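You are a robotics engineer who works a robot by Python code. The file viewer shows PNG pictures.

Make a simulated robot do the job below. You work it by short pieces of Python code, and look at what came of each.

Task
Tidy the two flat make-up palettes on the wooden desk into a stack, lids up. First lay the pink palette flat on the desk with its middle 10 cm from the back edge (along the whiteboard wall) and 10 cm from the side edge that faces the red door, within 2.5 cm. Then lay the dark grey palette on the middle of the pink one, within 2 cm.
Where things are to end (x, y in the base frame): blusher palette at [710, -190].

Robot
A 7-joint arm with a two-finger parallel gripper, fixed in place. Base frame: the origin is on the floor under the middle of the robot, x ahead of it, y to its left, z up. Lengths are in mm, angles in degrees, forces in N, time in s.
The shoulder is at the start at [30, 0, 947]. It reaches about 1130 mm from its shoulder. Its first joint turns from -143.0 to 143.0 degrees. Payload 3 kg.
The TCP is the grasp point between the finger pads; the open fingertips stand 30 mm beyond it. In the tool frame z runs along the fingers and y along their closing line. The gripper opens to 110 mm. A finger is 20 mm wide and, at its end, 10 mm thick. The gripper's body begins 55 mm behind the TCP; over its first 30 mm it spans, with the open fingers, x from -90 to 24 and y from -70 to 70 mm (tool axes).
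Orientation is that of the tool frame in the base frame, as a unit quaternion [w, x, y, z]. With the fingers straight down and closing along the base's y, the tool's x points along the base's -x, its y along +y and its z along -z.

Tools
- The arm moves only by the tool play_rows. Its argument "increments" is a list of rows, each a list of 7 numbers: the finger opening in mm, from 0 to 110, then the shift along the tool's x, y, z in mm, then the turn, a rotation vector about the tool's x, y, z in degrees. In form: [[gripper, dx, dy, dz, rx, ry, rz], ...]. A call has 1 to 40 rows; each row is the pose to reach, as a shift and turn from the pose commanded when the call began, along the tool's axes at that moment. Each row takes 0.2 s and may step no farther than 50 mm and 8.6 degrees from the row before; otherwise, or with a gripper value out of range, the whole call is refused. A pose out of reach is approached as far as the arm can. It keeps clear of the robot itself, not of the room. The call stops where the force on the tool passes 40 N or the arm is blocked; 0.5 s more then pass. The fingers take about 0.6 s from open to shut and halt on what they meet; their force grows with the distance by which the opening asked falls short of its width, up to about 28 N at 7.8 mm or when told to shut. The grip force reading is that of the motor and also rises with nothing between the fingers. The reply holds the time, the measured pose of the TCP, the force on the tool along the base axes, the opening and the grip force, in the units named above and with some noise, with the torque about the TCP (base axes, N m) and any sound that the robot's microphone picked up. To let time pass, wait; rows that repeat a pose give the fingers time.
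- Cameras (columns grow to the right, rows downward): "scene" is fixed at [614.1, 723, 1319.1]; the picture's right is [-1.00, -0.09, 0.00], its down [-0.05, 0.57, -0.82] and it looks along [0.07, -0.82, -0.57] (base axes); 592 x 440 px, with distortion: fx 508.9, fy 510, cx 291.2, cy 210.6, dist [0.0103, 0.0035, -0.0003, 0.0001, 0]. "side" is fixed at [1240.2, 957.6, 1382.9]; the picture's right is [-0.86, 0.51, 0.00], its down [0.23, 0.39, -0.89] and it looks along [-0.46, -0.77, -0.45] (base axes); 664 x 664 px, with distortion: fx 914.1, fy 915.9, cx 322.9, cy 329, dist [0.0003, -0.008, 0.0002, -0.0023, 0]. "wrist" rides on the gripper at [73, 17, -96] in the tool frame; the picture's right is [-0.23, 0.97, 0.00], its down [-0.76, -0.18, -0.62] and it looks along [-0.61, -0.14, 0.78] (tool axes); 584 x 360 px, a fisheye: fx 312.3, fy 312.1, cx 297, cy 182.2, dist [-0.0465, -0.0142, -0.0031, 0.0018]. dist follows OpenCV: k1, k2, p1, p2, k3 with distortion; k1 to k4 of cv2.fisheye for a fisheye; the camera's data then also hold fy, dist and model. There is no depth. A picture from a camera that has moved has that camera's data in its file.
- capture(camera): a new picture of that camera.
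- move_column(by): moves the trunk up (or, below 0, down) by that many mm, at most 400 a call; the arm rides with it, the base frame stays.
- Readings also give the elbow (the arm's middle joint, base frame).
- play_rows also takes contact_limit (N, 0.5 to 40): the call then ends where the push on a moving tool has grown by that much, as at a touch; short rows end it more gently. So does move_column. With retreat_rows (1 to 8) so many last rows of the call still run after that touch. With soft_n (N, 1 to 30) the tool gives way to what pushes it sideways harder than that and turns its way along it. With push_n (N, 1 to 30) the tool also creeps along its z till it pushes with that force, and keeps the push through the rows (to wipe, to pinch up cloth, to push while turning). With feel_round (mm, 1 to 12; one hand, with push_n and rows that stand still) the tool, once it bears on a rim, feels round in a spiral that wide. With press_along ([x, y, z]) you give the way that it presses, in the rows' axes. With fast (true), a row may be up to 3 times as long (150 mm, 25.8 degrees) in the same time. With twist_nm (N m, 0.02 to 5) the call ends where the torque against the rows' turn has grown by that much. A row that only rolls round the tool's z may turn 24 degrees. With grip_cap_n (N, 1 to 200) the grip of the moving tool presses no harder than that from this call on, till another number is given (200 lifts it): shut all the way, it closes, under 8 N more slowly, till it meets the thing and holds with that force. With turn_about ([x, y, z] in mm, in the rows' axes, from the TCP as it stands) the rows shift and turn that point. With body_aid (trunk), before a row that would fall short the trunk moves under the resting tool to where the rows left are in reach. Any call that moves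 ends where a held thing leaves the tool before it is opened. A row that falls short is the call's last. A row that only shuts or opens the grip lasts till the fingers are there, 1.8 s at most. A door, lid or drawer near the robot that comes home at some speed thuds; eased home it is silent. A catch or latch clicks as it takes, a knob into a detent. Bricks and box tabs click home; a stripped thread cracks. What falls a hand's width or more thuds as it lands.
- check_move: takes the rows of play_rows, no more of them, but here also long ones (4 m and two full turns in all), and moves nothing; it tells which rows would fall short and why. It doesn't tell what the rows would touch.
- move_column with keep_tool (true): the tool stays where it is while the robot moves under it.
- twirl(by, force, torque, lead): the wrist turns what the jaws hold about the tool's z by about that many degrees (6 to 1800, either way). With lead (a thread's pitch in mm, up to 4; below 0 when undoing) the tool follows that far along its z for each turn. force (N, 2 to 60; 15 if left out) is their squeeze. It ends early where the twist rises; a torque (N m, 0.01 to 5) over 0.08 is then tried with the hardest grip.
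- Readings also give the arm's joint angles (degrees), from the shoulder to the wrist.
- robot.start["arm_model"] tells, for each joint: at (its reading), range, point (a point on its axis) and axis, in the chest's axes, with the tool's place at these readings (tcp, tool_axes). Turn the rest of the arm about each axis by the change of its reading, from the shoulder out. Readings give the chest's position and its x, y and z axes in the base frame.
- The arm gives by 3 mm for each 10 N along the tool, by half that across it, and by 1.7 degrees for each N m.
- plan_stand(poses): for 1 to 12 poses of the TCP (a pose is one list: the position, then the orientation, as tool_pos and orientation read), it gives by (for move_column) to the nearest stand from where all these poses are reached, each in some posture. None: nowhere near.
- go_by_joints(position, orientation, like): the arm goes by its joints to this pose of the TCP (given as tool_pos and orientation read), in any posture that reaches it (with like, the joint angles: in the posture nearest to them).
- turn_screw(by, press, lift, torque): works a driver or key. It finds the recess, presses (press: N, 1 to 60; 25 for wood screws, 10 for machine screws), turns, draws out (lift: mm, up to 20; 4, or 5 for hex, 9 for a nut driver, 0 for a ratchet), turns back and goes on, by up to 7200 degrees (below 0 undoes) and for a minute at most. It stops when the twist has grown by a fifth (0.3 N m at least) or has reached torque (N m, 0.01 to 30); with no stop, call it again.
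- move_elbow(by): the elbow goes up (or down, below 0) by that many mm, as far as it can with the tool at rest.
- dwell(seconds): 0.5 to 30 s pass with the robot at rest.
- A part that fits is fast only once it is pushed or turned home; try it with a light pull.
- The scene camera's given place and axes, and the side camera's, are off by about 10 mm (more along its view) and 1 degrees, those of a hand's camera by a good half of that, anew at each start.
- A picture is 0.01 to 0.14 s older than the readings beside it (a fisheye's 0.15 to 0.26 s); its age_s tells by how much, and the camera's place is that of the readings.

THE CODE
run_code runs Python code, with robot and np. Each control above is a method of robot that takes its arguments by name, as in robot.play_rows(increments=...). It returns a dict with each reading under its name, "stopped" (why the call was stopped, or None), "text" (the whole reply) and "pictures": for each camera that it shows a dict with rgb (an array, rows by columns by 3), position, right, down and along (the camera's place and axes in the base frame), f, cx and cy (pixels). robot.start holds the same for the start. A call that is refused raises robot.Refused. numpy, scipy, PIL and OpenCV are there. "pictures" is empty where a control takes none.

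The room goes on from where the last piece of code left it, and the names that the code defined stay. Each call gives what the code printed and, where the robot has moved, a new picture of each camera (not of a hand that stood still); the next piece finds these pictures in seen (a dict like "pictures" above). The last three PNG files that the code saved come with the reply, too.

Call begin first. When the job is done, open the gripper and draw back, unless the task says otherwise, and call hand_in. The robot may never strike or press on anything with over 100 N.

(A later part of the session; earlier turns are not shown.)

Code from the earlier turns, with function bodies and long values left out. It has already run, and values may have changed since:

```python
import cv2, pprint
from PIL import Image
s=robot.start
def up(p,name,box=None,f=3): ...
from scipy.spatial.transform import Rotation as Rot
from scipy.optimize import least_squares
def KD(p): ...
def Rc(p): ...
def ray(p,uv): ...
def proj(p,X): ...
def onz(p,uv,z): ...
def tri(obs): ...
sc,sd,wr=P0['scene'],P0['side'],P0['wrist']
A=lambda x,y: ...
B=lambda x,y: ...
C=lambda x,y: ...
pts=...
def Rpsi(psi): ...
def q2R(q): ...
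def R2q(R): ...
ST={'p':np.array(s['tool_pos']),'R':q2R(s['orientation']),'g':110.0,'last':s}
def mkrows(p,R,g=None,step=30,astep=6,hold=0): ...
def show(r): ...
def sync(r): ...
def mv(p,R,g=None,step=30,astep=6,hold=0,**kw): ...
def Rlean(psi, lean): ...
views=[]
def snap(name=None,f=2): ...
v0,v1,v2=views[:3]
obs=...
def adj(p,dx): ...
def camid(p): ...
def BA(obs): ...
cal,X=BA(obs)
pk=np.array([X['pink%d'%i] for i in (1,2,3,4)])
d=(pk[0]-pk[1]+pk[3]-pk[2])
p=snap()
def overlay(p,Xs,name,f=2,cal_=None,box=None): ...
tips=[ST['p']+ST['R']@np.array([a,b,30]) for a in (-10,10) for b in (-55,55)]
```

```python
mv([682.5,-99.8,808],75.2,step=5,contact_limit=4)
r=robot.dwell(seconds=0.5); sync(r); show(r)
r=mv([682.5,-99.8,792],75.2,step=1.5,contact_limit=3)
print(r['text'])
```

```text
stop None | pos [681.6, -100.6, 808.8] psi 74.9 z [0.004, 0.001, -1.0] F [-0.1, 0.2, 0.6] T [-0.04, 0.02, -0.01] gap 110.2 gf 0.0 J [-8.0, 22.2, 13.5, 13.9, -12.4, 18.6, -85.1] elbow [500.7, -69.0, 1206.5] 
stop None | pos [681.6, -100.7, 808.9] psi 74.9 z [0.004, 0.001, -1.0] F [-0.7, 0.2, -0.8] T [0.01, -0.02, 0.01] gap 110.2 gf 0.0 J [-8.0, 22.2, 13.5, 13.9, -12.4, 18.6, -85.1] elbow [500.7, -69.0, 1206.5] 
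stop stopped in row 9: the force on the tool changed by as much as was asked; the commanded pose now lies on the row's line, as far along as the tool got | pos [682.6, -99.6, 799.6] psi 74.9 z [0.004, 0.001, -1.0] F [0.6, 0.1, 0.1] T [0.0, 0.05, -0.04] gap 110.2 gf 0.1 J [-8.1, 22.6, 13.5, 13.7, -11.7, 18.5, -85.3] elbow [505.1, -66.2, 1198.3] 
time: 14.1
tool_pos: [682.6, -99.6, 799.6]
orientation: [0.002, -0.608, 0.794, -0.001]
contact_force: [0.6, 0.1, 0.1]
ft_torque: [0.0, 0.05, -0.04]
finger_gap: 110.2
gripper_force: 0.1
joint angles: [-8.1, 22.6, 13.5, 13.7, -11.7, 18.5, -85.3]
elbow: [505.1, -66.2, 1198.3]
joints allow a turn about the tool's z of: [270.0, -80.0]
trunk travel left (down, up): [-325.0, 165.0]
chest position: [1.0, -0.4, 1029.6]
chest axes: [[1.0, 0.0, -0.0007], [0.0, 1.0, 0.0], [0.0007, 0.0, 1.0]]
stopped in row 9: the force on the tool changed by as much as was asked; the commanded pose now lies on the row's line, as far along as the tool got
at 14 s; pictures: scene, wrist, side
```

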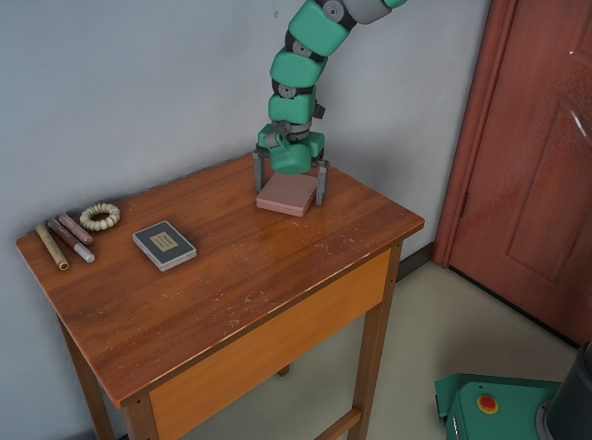

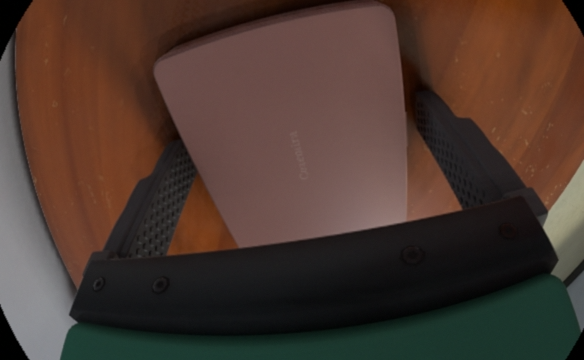

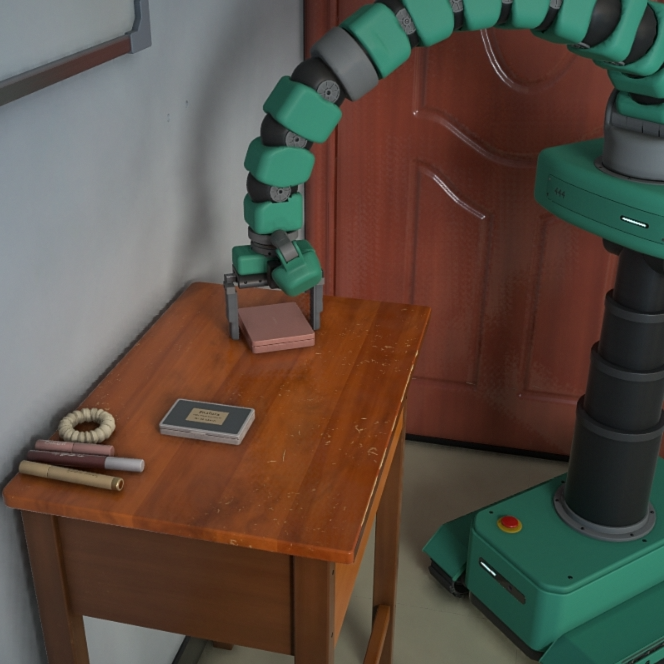

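```python
mv([682.5,-99.8,802],75.1,step=3,hold=1)
r=mv(ST['p'],ST['R'],g=0,hold=3,grip_cap_n=20)
r=robot.dwell(seconds=0.6); sync(r); show(r)
zg=ST['p'].copy()
mv([682.5,-99.8,830],75.1,step=7,hold=2)
p=snap('a.png')
```

```text
stop None | pos [683.1, -99.2, 801.4] psi 75.3 z [-0.006, 0.001, -1.0] F [0.0, -1.0, -0.4] T [-0.01, 0.0, 0.0] gap 110.2 gf 0.0 J [-8.1, 22.7, 13.4, 13.5, -11.6, 18.9, -85.8] elbow [509.0, -64.1, 1199.9] 
stop None | pos [683.3, -99.6, 801.5] psi 75.4 z [-0.007, 0.002, -1.0] F [-0.2, -0.4, -0.8] T [0.09, -0.05, -0.02] gap 93.7 gf 17.0 J [-8.1, 22.7, 13.4, 13.4, -11.5, 18.9, -85.9] elbow [509.0, -64.1, 1199.9] 
stop None | pos [683.2, -99.5, 801.5] psi 75.4 z [-0.007, 0.002, -1.0] F [0.6, -0.6, -0.3] T [-0.08, -0.03, 0.0] gap 93.7 gf 17.0 J [-8.1, 22.7, 13.4, 13.4, -11.5, 18.9, -85.9] elbow [509.0, -64.1, 1199.9] 
stop None | pos [681.9, -102.1, 830.0] psi 75.3 z [0.0, 0.003, -1.0] F [0.3, -0.5, -1.0] T [0.01, 0.01, -0.01] gap 93.7 gf 17.0 J [-7.4, 21.5, 13.1, 14.0, -12.8, 19.3, -85.2] elbow [499.1, -72.2, 1223.6]
at 19 s; pictures: scene, wrist, side, a.png
```

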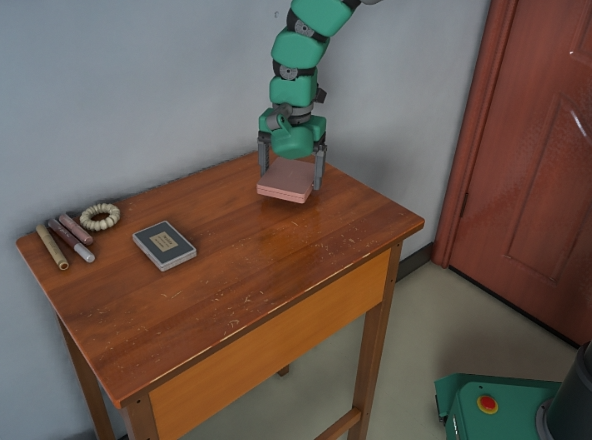

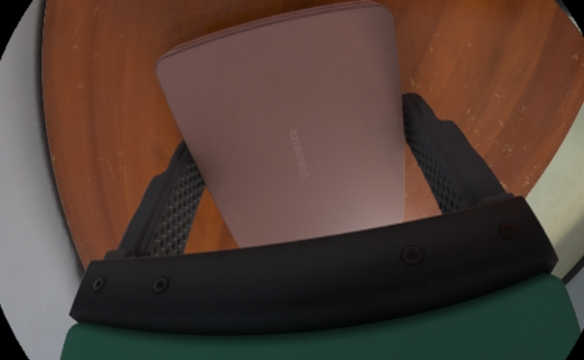

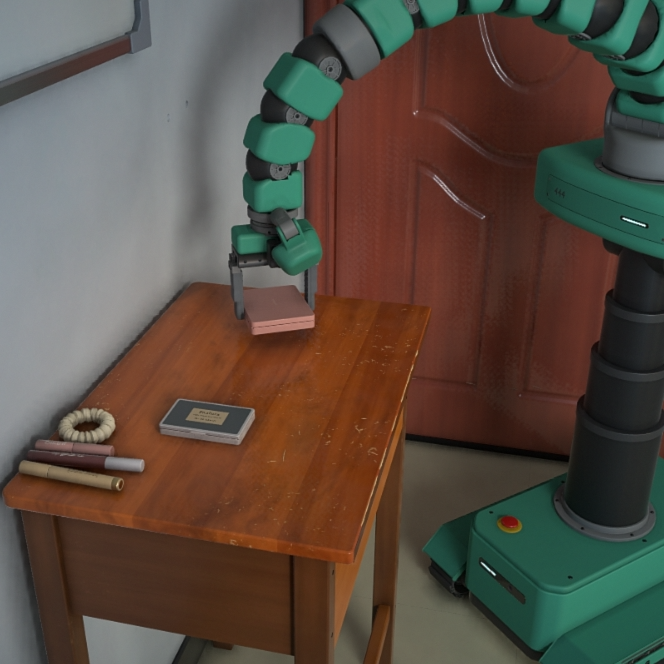

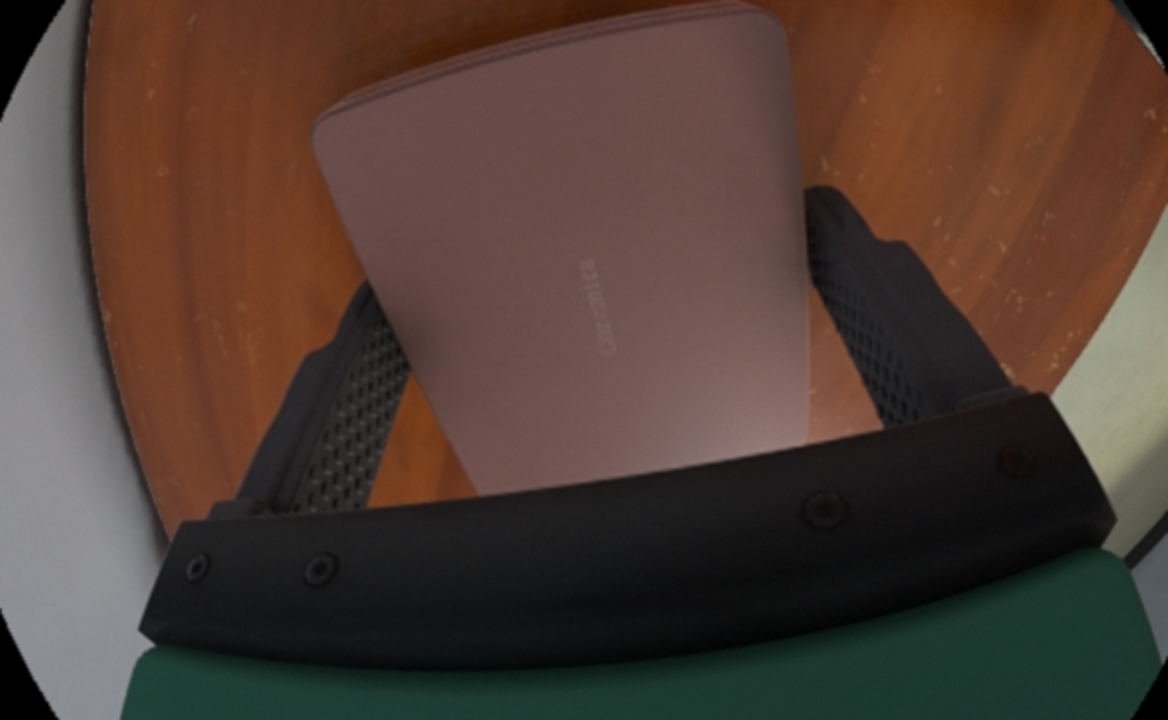

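```python
mv([709,-190,830],45,step=10,astep=3,hold=2)
mv([709,-190,812],45,step=5,hold=2)
p=snap('a.png')
```

```text
stop None | pos [707.5, -186.8, 832.3] psi 45.0 z [0.001, -0.002, -1.0] F [0.4, 0.2, -1.6] T [-0.02, 0.03, 0.01] gap 93.7 gf 16.9 J [-7.7, 25.0, 16.5, 7.8, -8.6, 23.9, -66.9] elbow [510.5, -108.0, 1183.2] 
stop None | pos [710.8, -192.6, 811.1] psi 44.4 z [0.001, -0.002, -1.0] F [-0.4, 0.0, -1.4] T [-0.03, -0.04, 0.0] gap 93.7 gf 16.8 J [-7.3, 26.0, 16.4, 7.3, -6.9, 23.7, -67.2] elbow [518.7, -110.7, 1167.9]
at 24 s; pictures: scene, wrist, side, a.png
```

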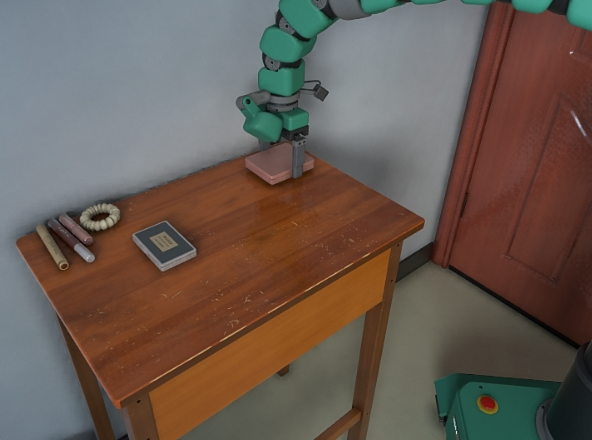

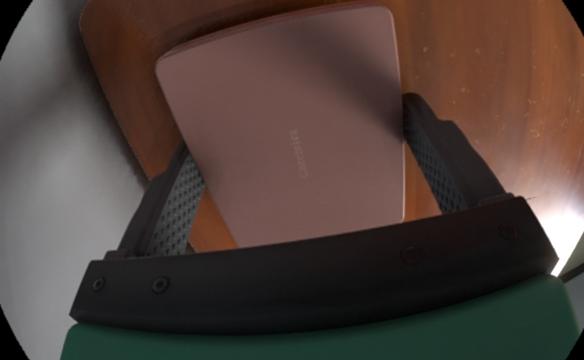

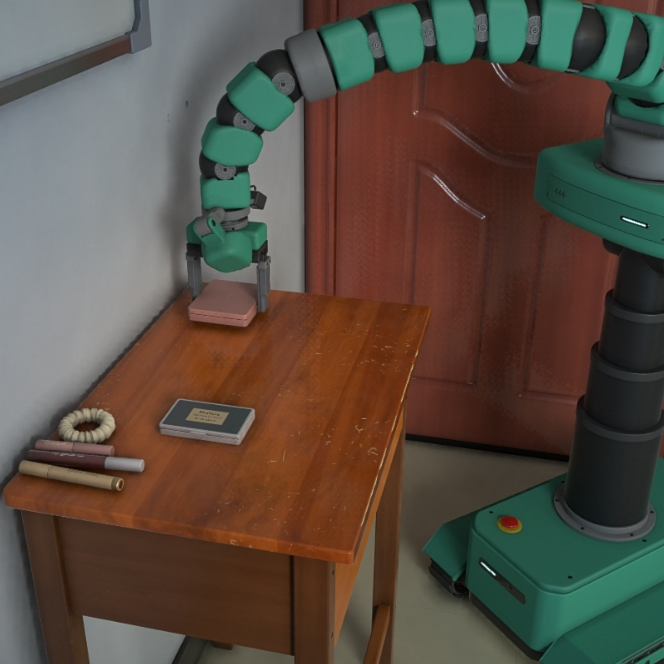

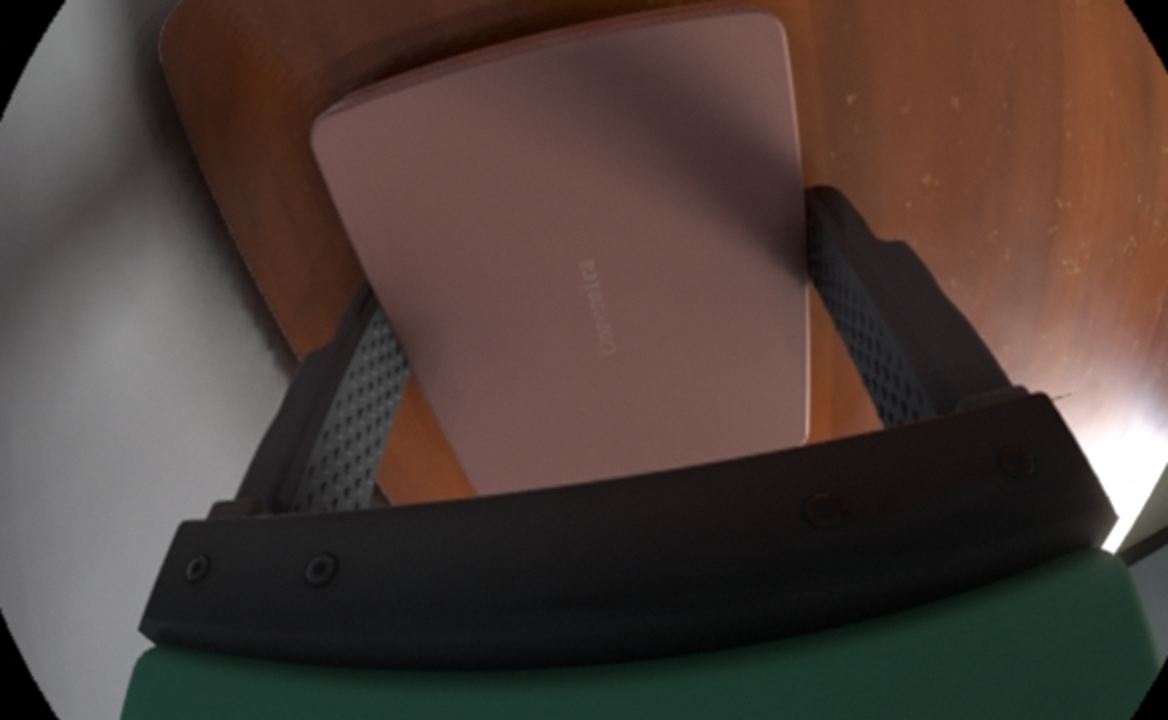

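```python
r=mv([709.5,-190.5,797],44.8,step=1.5,contact_limit=3)
r=robot.dwell(seconds=0.5); sync(r); show(r)
```

```text
stop stopped in row 8: the force on the tool changed by as much as was asked; the commanded pose now lies on the row's line, as far along as the tool got | pos [709.2, -190.7, 802.1] psi 45.2 z [-0.003, 0.001, -1.0] F [0.2, -1.0, 1.2] T [0.04, 0.03, 0.0] gap 93.7 gf 16.7 J [-7.1, 26.2, 16.2, 7.4, -6.5, 23.4, -67.8] elbow [518.1, -111.7, 1162.6] 
stop None | pos [709.2, -190.7, 802.1] psi 45.2 z [-0.001, 0.002, -1.0] F [0.2, 0.3, 0.4] T [0.07, 0.04, 0.01] gap 93.7 gf 16.7 J [-7.1, 26.2, 16.2, 7.4, -6.5, 23.4, -67.8] elbow [518.1, -111.7, 1162.6]
at 27 s; pictures: scene, wrist, side
```

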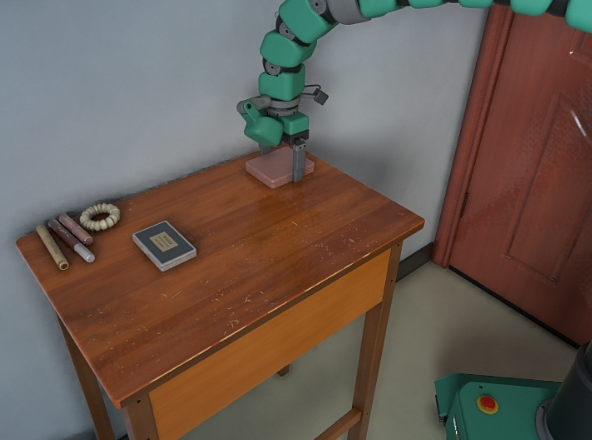

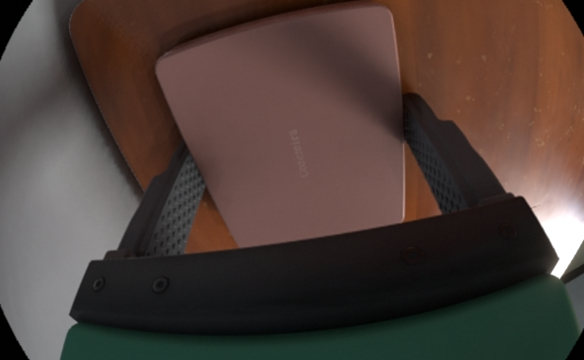

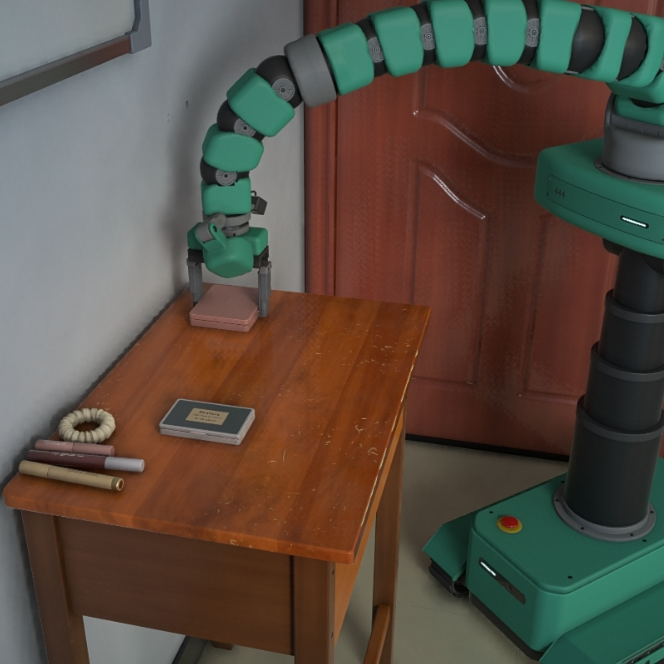

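```python
mv(ST['p'],ST['R'],g=110,hold=2)
mv([709.2,-190.7,850],45,step=8,hold=1)
mv([680,-205,900],45,step=15,hold=1)
vp=snap('a.png')
mv([700,-60,910],10,step=25,hold=1)
vg0=snap('b.png')
mv([770,110,890],-30,step=25,hold=1)
vg1=snap('c.png')
```

```text
stop None | pos [708.9, -190.8, 802.1] psi 45.2 z [-0.003, 0.001, -1.0] F [0.4, 0.1, -0.3] T [0.0, -0.01, 0.0] gap 109.4 gf 0.1 J [-7.1, 26.2, 16.2, 7.4, -6.5, 23.4, -67.8] elbow [516.8, -114.0, 1161.0] 
stop None | pos [709.8, -191.9, 850.6] psi 44.8 z [0.001, -0.002, -1.0] F [0.4, -0.4, -0.2] T [0.03, -0.02, 0.02] gap 109.4 gf 0.1 J [-6.8, 24.5, 16.0, 7.6, -9.1, 24.5, -66.4] elbow [507.8, -109.8, 1199.3] 
stop None | pos [678.8, -202.9, 900.0] psi 44.8 z [0.003, -0.001, -1.0] F [0.3, -0.9, 0.4] T [0.02, -0.01, 0.02] gap 109.4 gf 0.0 J [-5.2, 21.0, 16.7, 10.4, -15.3, 24.0, -65.2] elbow [478.9, -129.9, 1252.7] 
stop None | pos [700.0, -59.8, 910.3] psi 10.0 z [-0.005, 0.006, -1.0] F [0.3, -0.1, 0.2] T [-0.02, 0.01, 0.05] gap 109.4 gf 0.1 J [-15.4, 20.2, 15.4, 11.3, -15.1, 23.8, -17.2] elbow [494.6, -37.0, 1264.9] 
stop None | pos [769.8, 111.5, 892.1] psi -29.9 z [0.002, -0.007, -1.0] F [-0.7, 0.3, -0.4] T [0.02, 0.01, 0.0] gap 109.4 gf 0.0 J [-30.5, 28.9, 14.7, -0.8, -1.9, 32.0, 30.7] elbow [534.2, 112.1, 1162.1]
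at 36 s; pictures: scene, wrist, side, a.png, b.png, c.png
```

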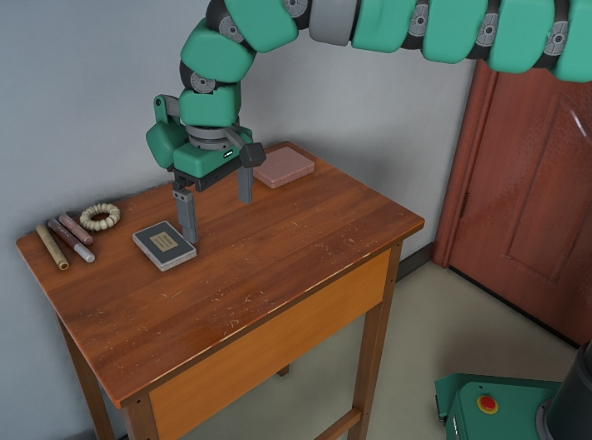

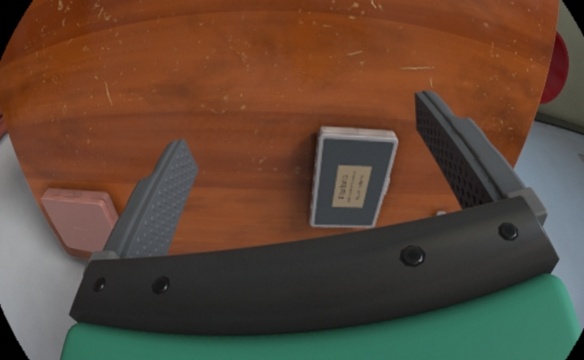

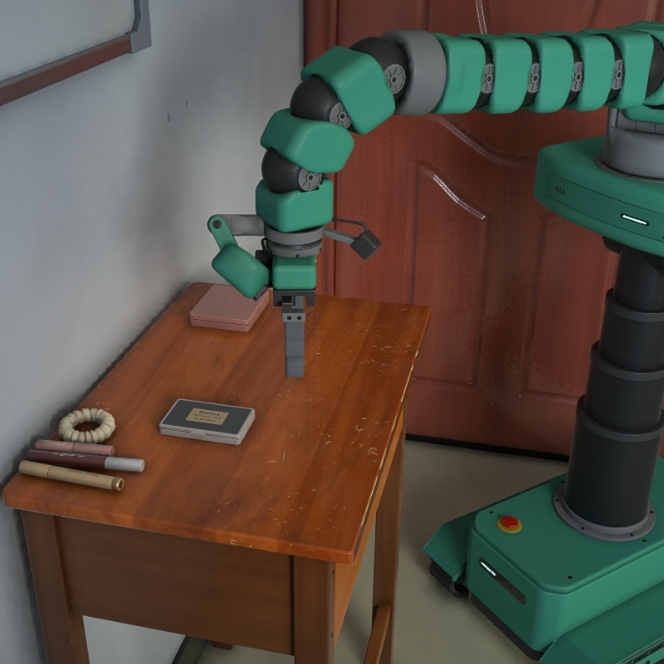

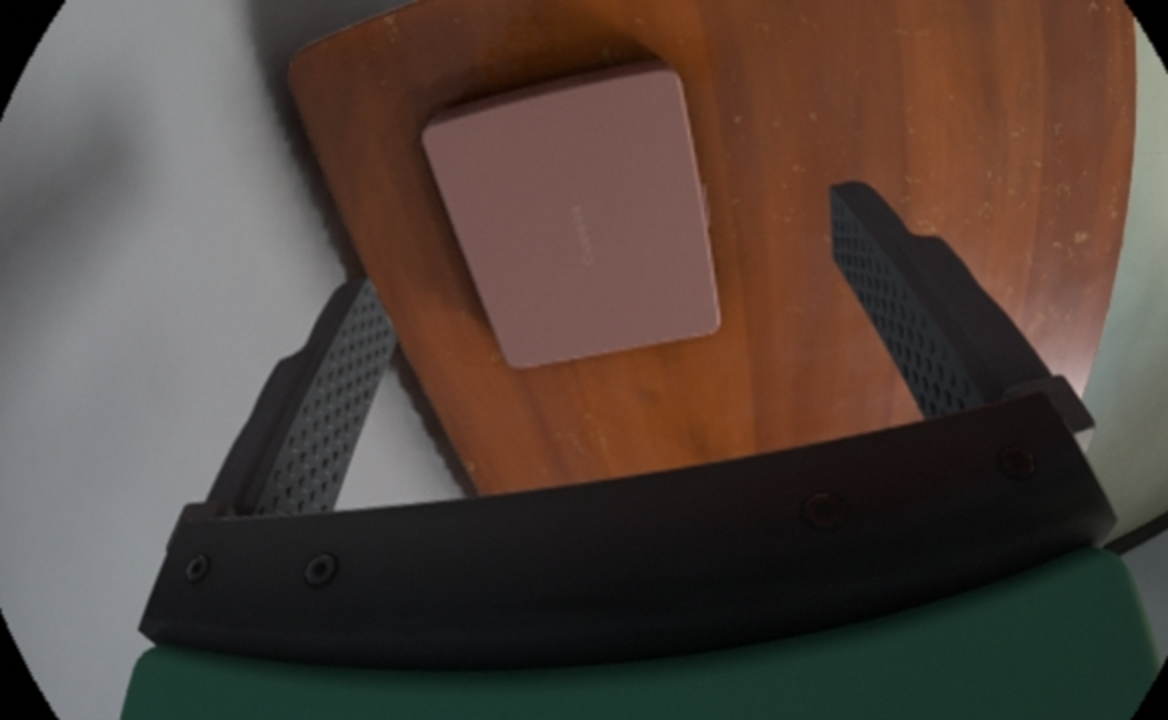

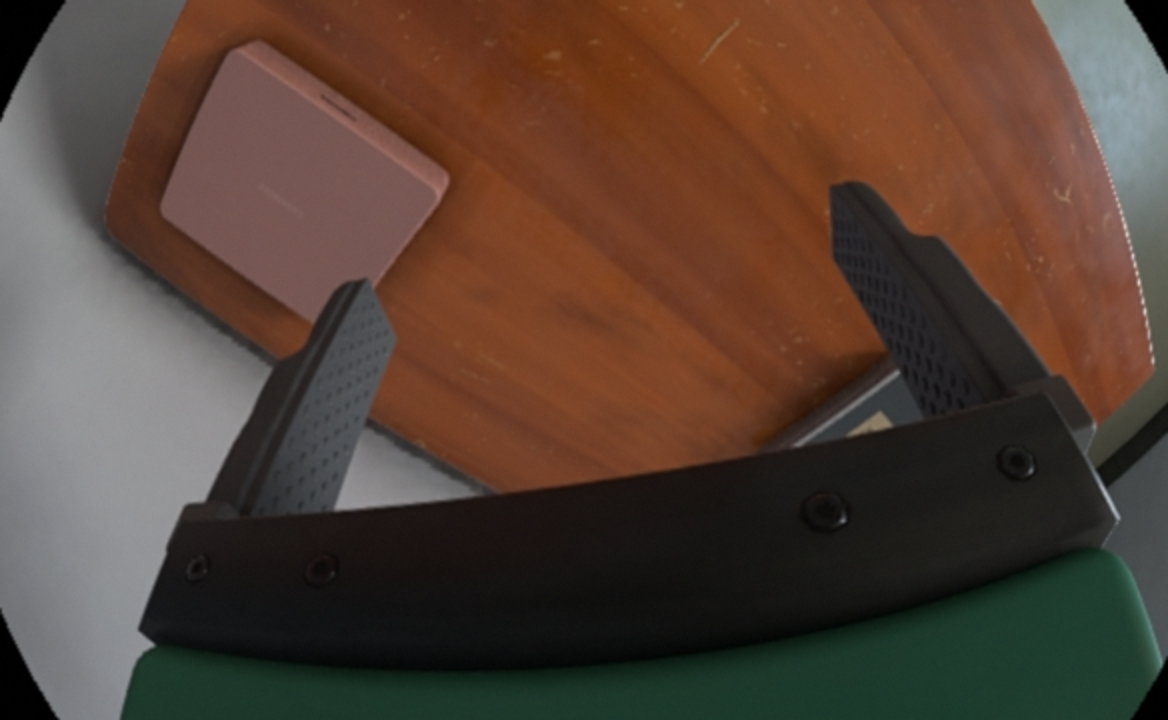

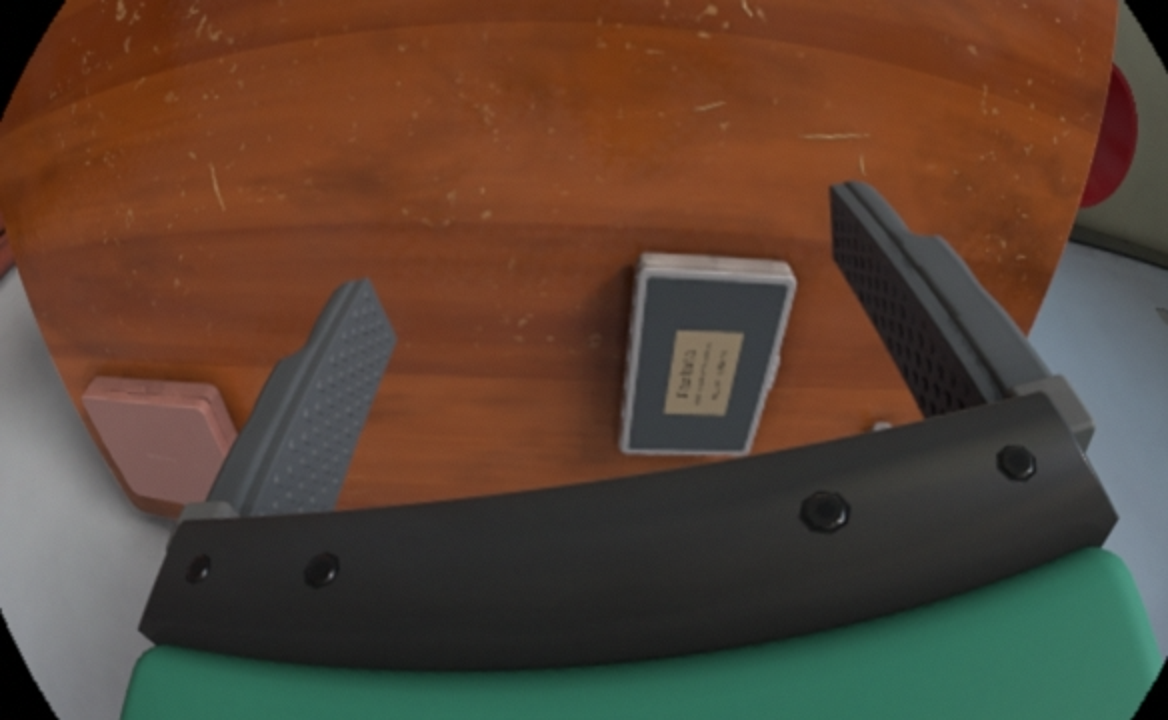

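```python
W=lambda p:adj(p,cal[camid(p)])
pk2=onz(W(vp),[C(420,129),C(678,67),C(722,330),C(512,370)],788.5); print(pk2,pk2.mean(0),onz(W(vp),[C(583,235)],788.5),onz(W(vg0),[C(280,200)],788.5))
print('corner',onz(W(vp),[C(284,58)],768.5), 'back edge',onz(W(vp),[C(355,260),C(478,493)],768.5),'side',onz(W(vp),[C(415,2)],768.5))
gk=onz(W(vg1),[C(620,454),C(638,265),C(797,276),C(748,456)],783.5); print(gk,gk.mean(0),[np.linalg.norm(gk[i]-gk[(i+1)%4]) for i in range(4)])
d=gk[0]-gk[1]+gk[3]-gk[2]; print(np.degrees(np.arctan2(d[1],d[0])))
gc=gk.mean(0); ax=d/np.linalg.norm(d)
psg=np.degrees(np.arctan2(d[1],d[0]))
for off in (0,-20,-35):
  for le in (15,20,25,30,35,40):
    R=Rlean(psg,le)
    tip=gc+ax*off; tip[2]=768.5+2+10*np.sin(np.radians(le))
    tcp=tip-R[:,2]*25
    print(off,le,tcp,robot.plan_stand(poses=[list(tcp)+R2q(R)])['text'], robot.check_move(increments=mkrows(tcp,R))['text'][:130])
```

```text
[[ 701.8 -264.4  788.5]
 [ 637.7 -200.1  788.5]
 [ 715.8 -122.2  788.5]
 [ 780.6 -185.7  788.5]] [ 709.  -193.1  788.5] [[ 709.4 -193.   788.5]] [[ 707.3 -192.3  788.5]]
corner [[ 706.5 -332.7  768.5]] back edge [[ 778.5 -268.4  768.5]
 [ 889.5 -155.7  768.5]] side [[ 664.9 -291.6  768.5]]
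[[883.   20.7 783.5]
 [809.9  93.5 783.5]
 [855.1 137.8 783.5]
 [928.   65.4 783.5]] [869.   79.3 783.5] [np.float64(103.13124079749421), np.float64(63.27430902241279), np.float64(102.7611499190482), np.float64(63.45629800235916)]
-44.83890325694547
0 15 [864.4  83.9 797.2] by: None would fall short: row 3, 4, 5 (row 3: the arm can't take that pose from this posture; short by 5.0 mm and 1.0 degrees; no clear po
0 20 [862.9  85.4 797.4] by: None would fall short: row 4, 5 (row 4: the arm can't take that pose from this posture; short by 10.0 mm and 2.0 degrees; no clear post
0 25 [861.5  86.8 797.4] by: None would fall short: row 5 (row 5: the arm can't take that pose from this posture; short by 11.0 mm and 2.0 degrees; no clear posture
0 30 [860.1  88.2 797.2] by: 0.0 every row is in reach
0 35 [858.8  89.4 796.7] by: 0.0 every row is in reach
0 40 [857.6  90.7 796.1] by: 0.0 every row is in reach
-20 15 [850.2  98.  797.2] by: None would fall short: row 4, 5 (row 4: the arm can't take that pose from this posture; short by 10.0 mm and 2.0 degrees; no clear post
-20 20 [848.7  99.5 797.4] by: None would fall short: row 5 (row 5: the arm can't take that pose from this posture; short by 12.0 mm and 2.0 degrees; no clear posture
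-20 25 [847.3 100.9 797.4] by: 0.0 every row is in reach
-20 30 [845.9 102.3 797.2] by: 0.0 every row is in reach
-20 35 [844.6 103.6 796.7] by: 0.0 every row is in reach
-20 40 [843.4 104.8 796.1] by: 0.0 every row is in reach
-35 15 [839.6 108.6 797.2] by: None would fall short: row 4 (row 4: the arm can't take that pose from this posture; short by 18.0 mm and 3.0 degrees; no clear posture
-35 20 [838.1 110.  797.4] by: 0.0 every row is in reach
-35 25 [836.7 111.5 797.4] by: 0.0 every row is in reach
-35 30 [835.3 112.8 797.2] by: 0.0 every row is in reach
-35 35 [834.  114.1 796.7] by: 0.0 every row is in reach
-35 40 [832.8 115.3 796.1] by: 0.0 every row is in reach
at 36 s; pictures: scene, wrist, side
```

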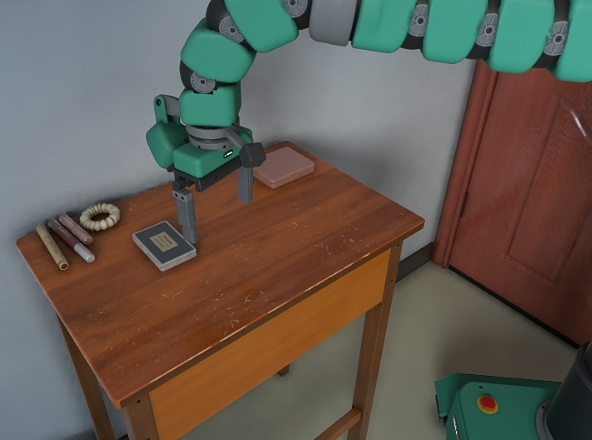

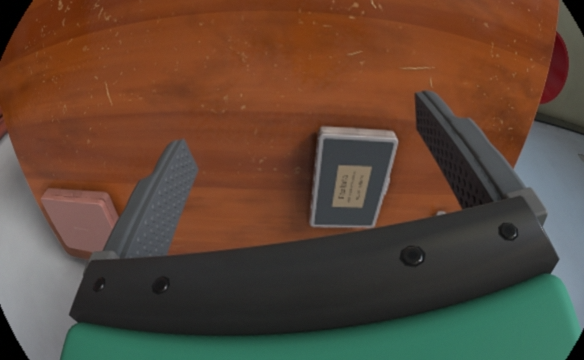

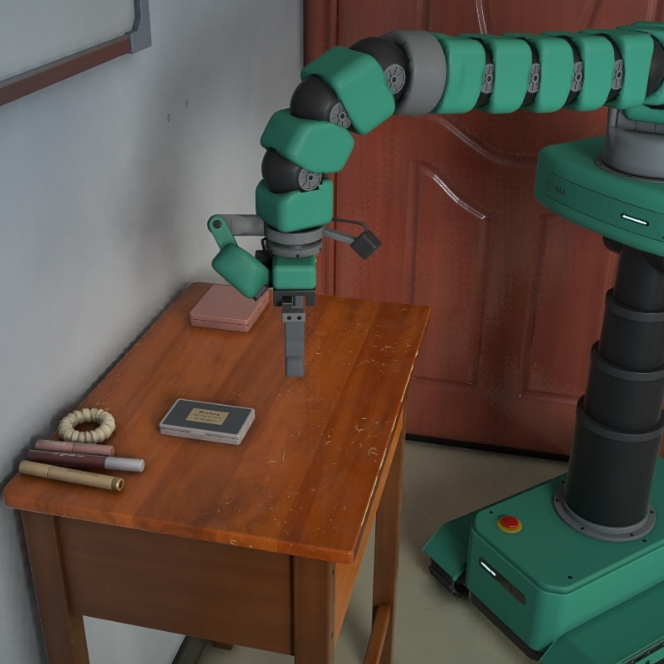

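```python
print('lipstick end',onz(W(sc),[A(272,445),A(265,392),A(350,320)],776), onz(W(sd),[B(428,617),B(338,570),B(340,500)],776))
LE=32
Rg=Rlean(psg,LE)
tip=gc+ax*2; tip[2]=768.5+2+10*np.sin(np.radians(LE))
tg=tip-Rg[:,2]*30
Rp=Rlean(45,LE); pc=np.array([709,-192.5,788.5])
tipp=pc+np.array([.707,.707,0])*2; tipp[2]=tip[2]+20.5
tp=tipp-Rp[:,2]*30
print(tg,tp)
print(robot.plan_stand(poses=[list(tg)+R2q(Rg),list(tg+[0,0,40])+R2q(Rg),list(tp)+R2q(Rp),list(tp+[0,0,40])+R2q(Rp)])['text'])
pre=tg-Rg[:,2]*45
print(robot.check_move(increments=mkrows(pre,Rg,step=15,astep=4))['text'])
mv(pre,Rg,g=88,step=15,astep=4,hold=2)
p=snap()
tips=[ST['p']+ST['R']@np.array([a,b,30]) for a in (-10,10) for b in (-44,44)]
overlay(p,list(gk)+tips,'a.png')
```

```text
lipstick end [[ 978.3  122.1  776. ]
 [1000.5   79.2  776. ]
 [ 979.1    8.8  776. ]] [[975.7 122.8 776. ]
 [993.8  75.  776. ]
 [976.   28.  776. ]]
[859.1  89.1 801.2] [ 699.2 -202.3  821.7]
by: 0.0
every row is in reach
stop None | pos [841.5, 106.2, 837.1] psi -44.8 z [0.375, -0.367, -0.851] F [0.3, 0.3, -0.3] T [0.01, 0.0, 0.03] gap 87.5 gf 0.0 J [-40.4, 34.3, 16.8, -3.8, -18.4, 25.0, 55.4] elbow [516.1, 178.0, 1062.9]
at 39 s; pictures: scene, wrist, side, a.png
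```

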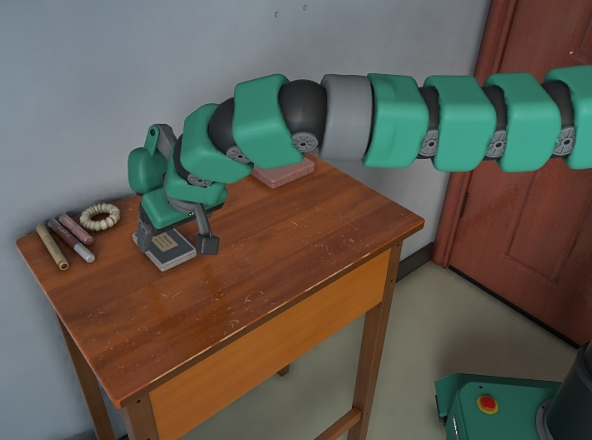

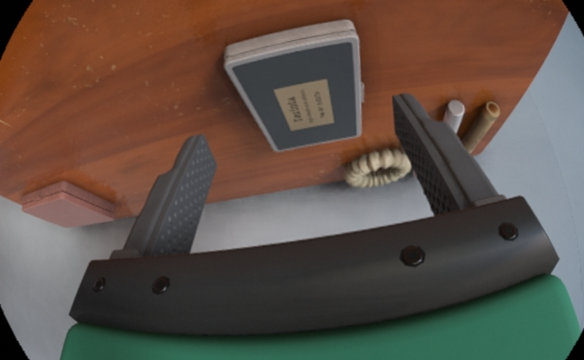

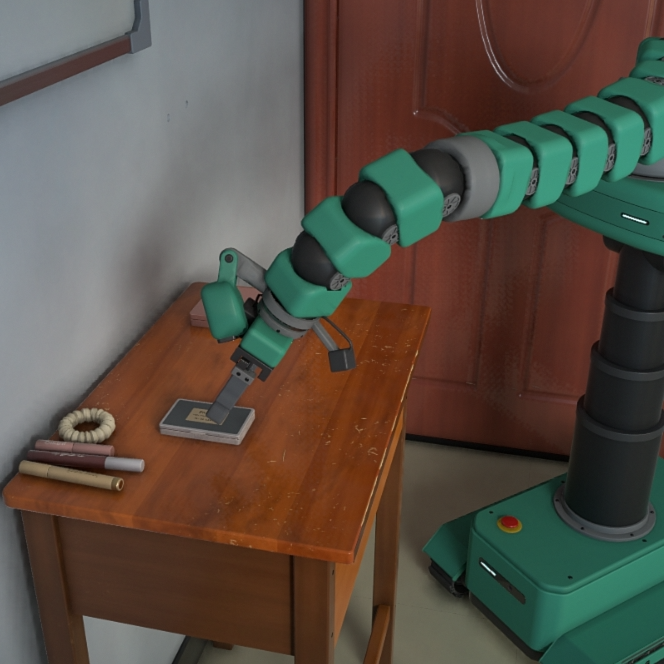

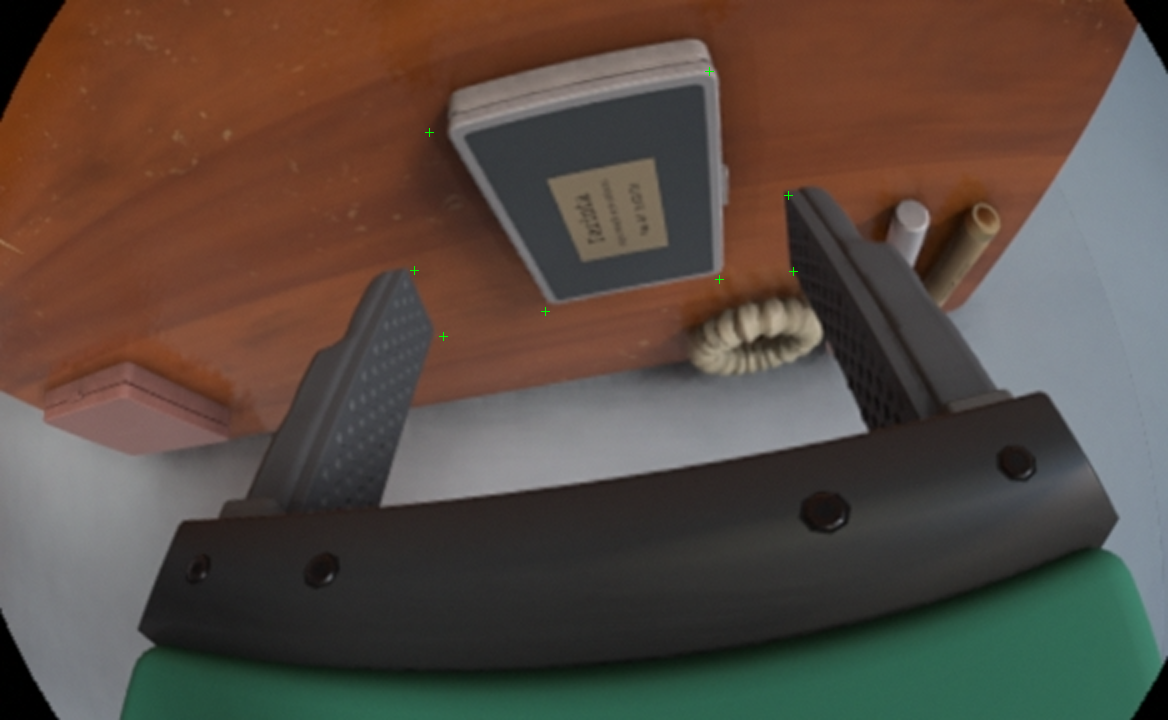

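```python
vg2=p
o1=[C(620,454),C(638,265),C(797,276),C(748,456)]
o2=[C(551,304),C(445,126),C(718,66),C(723,272)]
for k,a,b in zip(['g1','g2','g3','g4'],o1,o2):
    print(k,tri([(W(vg1),a),(W(vg2),b)]))
    obs[k]=pts[k]+[(vg1,a),(vg2,b)]
for i,(a,b) in enumerate(zip([C(664,413),C(678,330),C(744,333),C(724,416)],[C(584,262),C(548,178),C(654,158),C(668,246)])):
    obs['lab%d'%i]=[(vg1,a),(vg2,b)]; print(tri([(W(vg1),a),(W(vg2),b)]))
obs['dbd']=obs['dbd']+[(vp,C(284,58))]
obs['logo2']=[(vp,C(583,235)),(vg0,C(280,200)),(vg1,C(160,459))]
cal,X=BA(obs)
for k,v in X.items(): print(k,v)
gk=np.array([X['g%d'%i] for i in (1,2,3,4)]); gc=gk.mean(0)
d=gk[0]-gk[1]+gk[3]-gk[2]; print(gc,np.degrees(np.arctan2(d[1],d[0])),[np.linalg.norm(gk[i]-gk[(i+1)%4]) for i in range(4)])
```

```text
g1 (array([888.2,  16.6, 777.6]), [0.3, 0.3])
g2 (array([813.9,  91.3, 777.6]), [1.0, 1.0])
g3 (array([859.3, 137.4, 778.4]), [0.6, 0.6])
g4 (array([934.3,  62.7, 777.7]), [0.1, 0.1])
(array([879.8,  51. , 779.8]), [0.6, 0.6])
(array([846.8,  84.5, 779.5]), [0.3, 0.3])
(array([866.1, 104.8, 780.6]), [0.4, 0.4])
(array([900.1,  70.5, 779.8]), [0.1, 0.1])
rms 0.5404763397427279
[[-3.1, 4.99, -0.6, 0.16, 0.39, -0.58], [5.04, 4.97, 15.21, -0.41, 0.24, -0.98], [-0.19, 2.52, -14.37, 0.11, 0.37, -0.07]]
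pink1 [ 713.3 -165.2  789.2]
pink2 [ 624.3 -141.8  790.2]
pink3 [652.3 -34.6 789.2]
pink4 [741.6 -55.9 788. ]
logo [683.1 -99.5 789.2]
scr [665.5 -12.6 767.5]
dbd [ 708.8 -332.8  769.8]
desk_front_door [431.2 -48.5 771.9]
desk_front_far [844.7 365.4 764.7]
desk_back_far [1128.1   85.9  766.7]
g1 [886.9  19.  781.1]
g2 [813.5  91.8 781.2]
g3 [858.6 137.5 781.2]
g4 [931.9  65.  781.2]
lab0 [879.2  52.1 782.6]
lab1 [846.   85.1 782.6]
lab2 [865.4 105.3 783.4]
lab3 [899.3  71.5 782.4]
logo2 [ 709.1 -192.6  790.9]
[872.7  78.3 781.2] -44.75996537704865 [np.float64(103.36375458043373), np.float64(64.18703722727457), np.float64(103.14791108059225), np.float64(64.37696186874197)]
at 39 s; pictures: none, as the robot has not moved
```

```python
psg=-44.8; ax=np.array([np.cos(np.radians(psg)),np.sin(np.radians(psg)),0])
Rg=Rlean(psg,LE)
tip=gc+ax*1; tip[2]=768.5+2+10*np.sin(np.radians(LE))
tg=tip-Rg[:,2]*30; print(tg)
print(robot.check_move(increments=mkrows(tg-[0,0,6],Rg,step=5))['text'])
mv(tg+[0,0,12],Rg,step=5,hold=2,contact_limit=5)
p=snap()
overlay(p,list(gk),'a.png')
```

```text
[862.1  88.8 801.2]
every row is in reach
stop None | pos [863.8, 86.2, 813.6] psi -44.9 z [0.382, -0.374, -0.845] F [-0.3, 0.2, -0.3] T [0.02, -0.01, 0.0] gap 87.5 gf 0.1 J [-23.1, 33.2, 5.7, -1.4, -26.5, 23.1, 62.8] elbow [538.9, 148.0, 1069.0]
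at 42 s; pictures: scene, wrist, side, a.png
```

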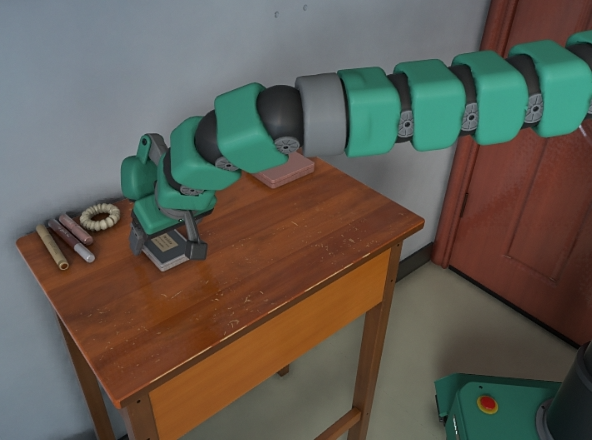

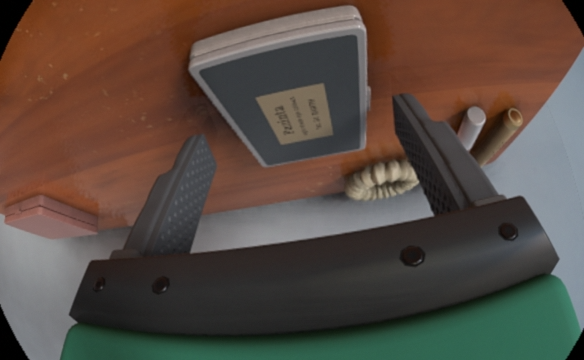

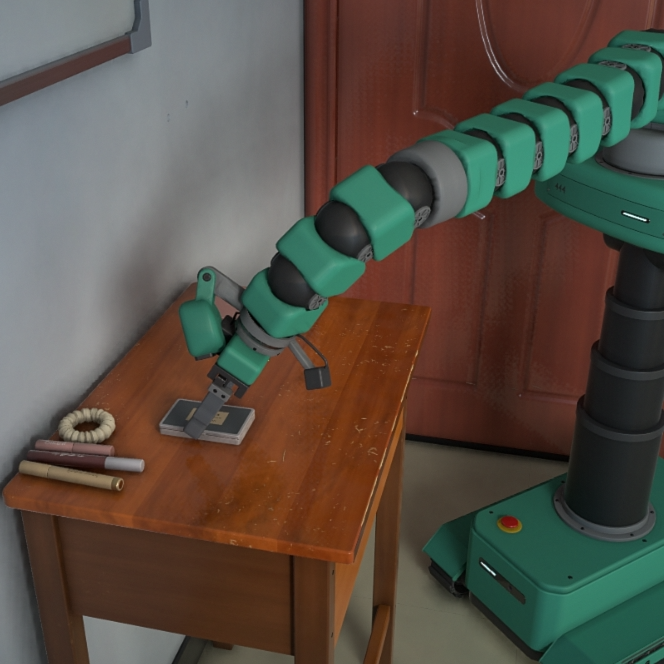

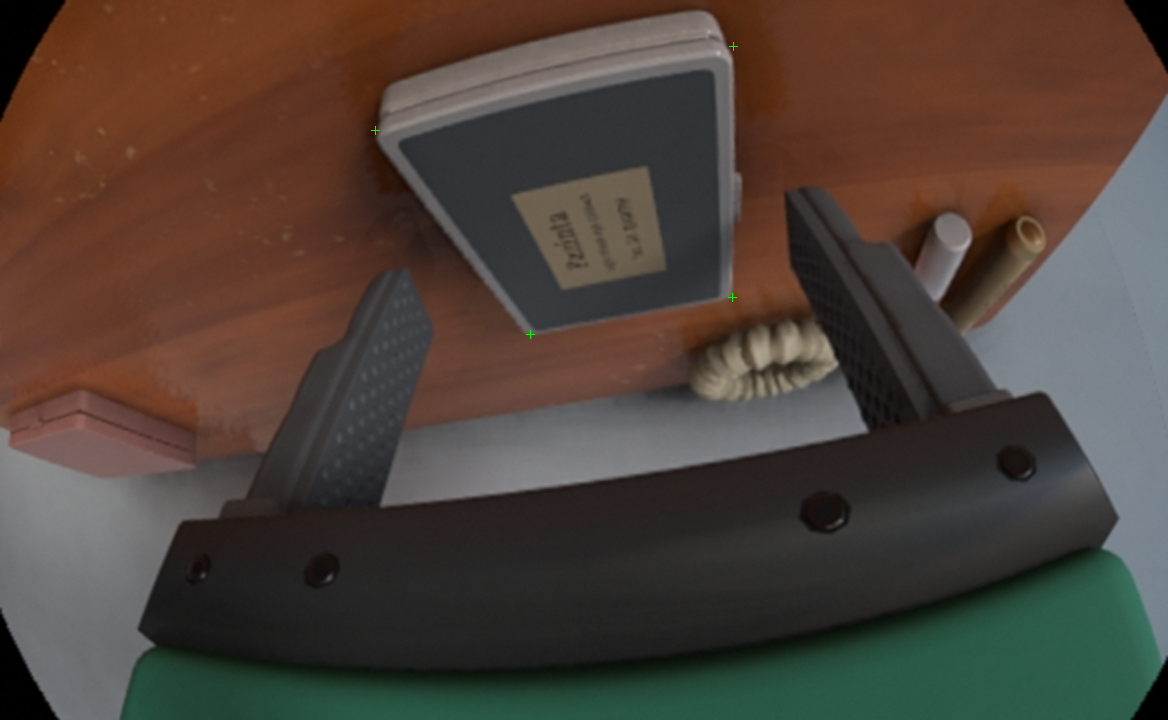

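```python
r=mv(tg+[0.5,-0.5,-8],Rg,step=1.5,contact_limit=3)
r=robot.dwell(seconds=0.5); sync(r); show(r)
```

```text
stop stopped in row 10: the force on the tool changed by as much as was asked; the commanded pose now lies on the row's line, as far along as the tool got | pos [862.2, 89.4, 801.1] psi -44.9 z [0.378, -0.377, -0.846] F [-0.3, 0.7, 2.5] T [-0.06, 0.03, -0.05] gap 87.5 gf 0.1 J [-19.1, 33.7, 2.8, -1.2, -28.2, 22.8, 65.6] elbow [540.4, 145.1, 1063.7] 
stop None | pos [862.1, 89.3, 801.1] psi -44.9 z [0.377, -0.376, -0.846] F [-0.7, 0.3, 1.3] T [0.02, -0.04, 0.03] gap 87.5 gf 0.1 J [-19.0, 33.7, 2.8, -1.2, -28.2, 22.8, 65.6] elbow [541.6, 146.4, 1060.6]
at 45 s; pictures: scene, wrist, side
```

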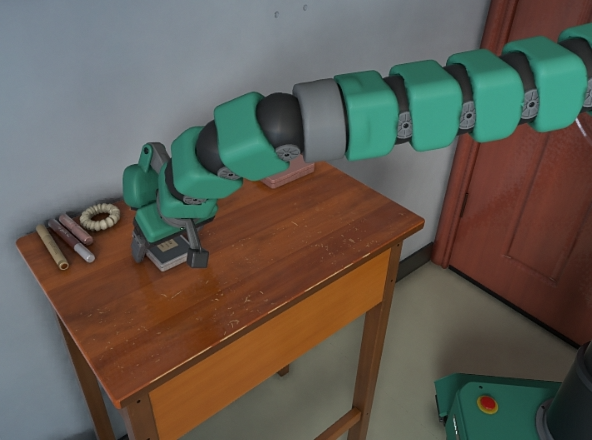

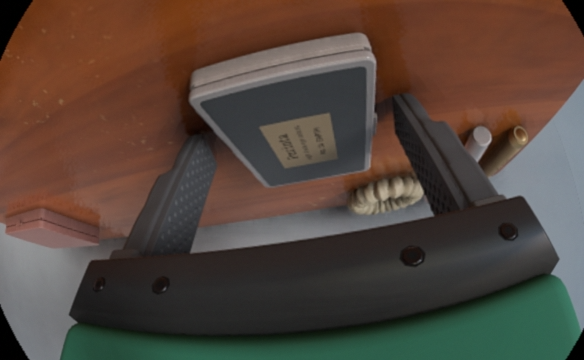

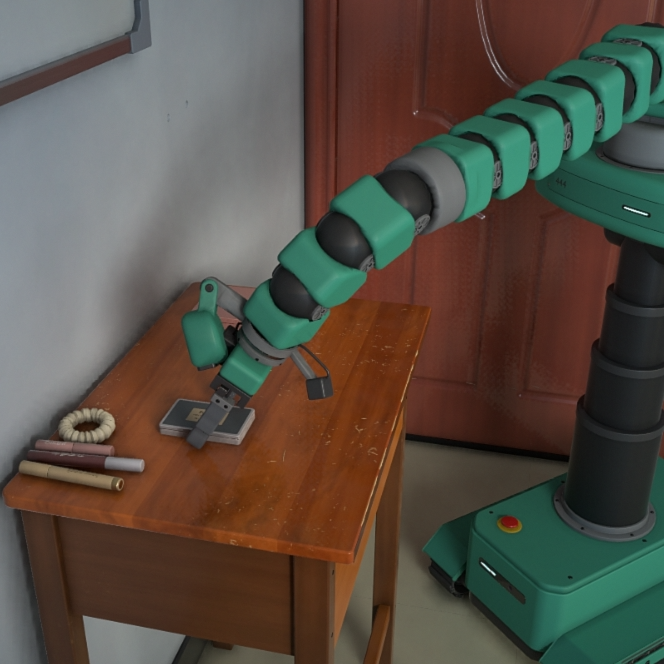

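```python
mv(ST['p']+[0,0,2.2],ST['R'],step=3,hold=1)
r=mv(ST['p'],ST['R'],g=0,hold=3,grip_cap_n=20)
r=robot.dwell(seconds=0.6); sync(r); show(r)
pg=ST['p'].copy(); Rgg=ST['R'].copy()
vh0=snap('a.png')
mv(pg+[-8,4,30],Rg,step=6,hold=2)
vh1=snap('b.png')
```

```text
stop None | pos [862.3, 87.7, 803.8] psi -44.9 z [0.378, -0.377, -0.846] F [0.1, 0.5, 0.2] T [-0.01, 0.02, -0.02] gap 87.5 gf 0.1 J [-19.0, 33.7, 2.8, -1.2, -28.2, 22.8, 65.4] elbow [539.2, 144.5, 1062.9] 
stop None | pos [862.1, 87.9, 803.7] psi -44.7 z [0.377, -0.378, -0.846] F [0.0, -0.1, -0.4] T [-0.01, -0.04, -0.01] gap 65.3 gf 16.9 J [-19.0, 33.7, 2.8, -1.3, -28.1, 22.9, 65.4] elbow [539.2, 144.5, 1062.9] 
stop None | pos [862.1, 88.0, 803.7] psi -44.7 z [0.377, -0.378, -0.846] F [0.7, 0.0, 1.3] T [0.0, -0.04, -0.06] gap 65.3 gf 17.0 J [-18.9, 33.7, 2.8, -1.3, -28.1, 22.9, 65.4] elbow [539.2, 144.5, 1062.9] 
stop None | pos [854.4, 93.7, 832.2] psi -44.8 z [0.377, -0.376, -0.846] F [-0.6, 0.1, -0.2] T [0.02, -0.01, -0.03] gap 65.3 gf 16.6 J [-21.0, 31.0, 3.8, 1.8, -29.6, 21.6, 67.4] elbow [537.0, 149.1, 1107.8]
at 51 s; pictures: scene, wrist, side, a.png, b.png
```

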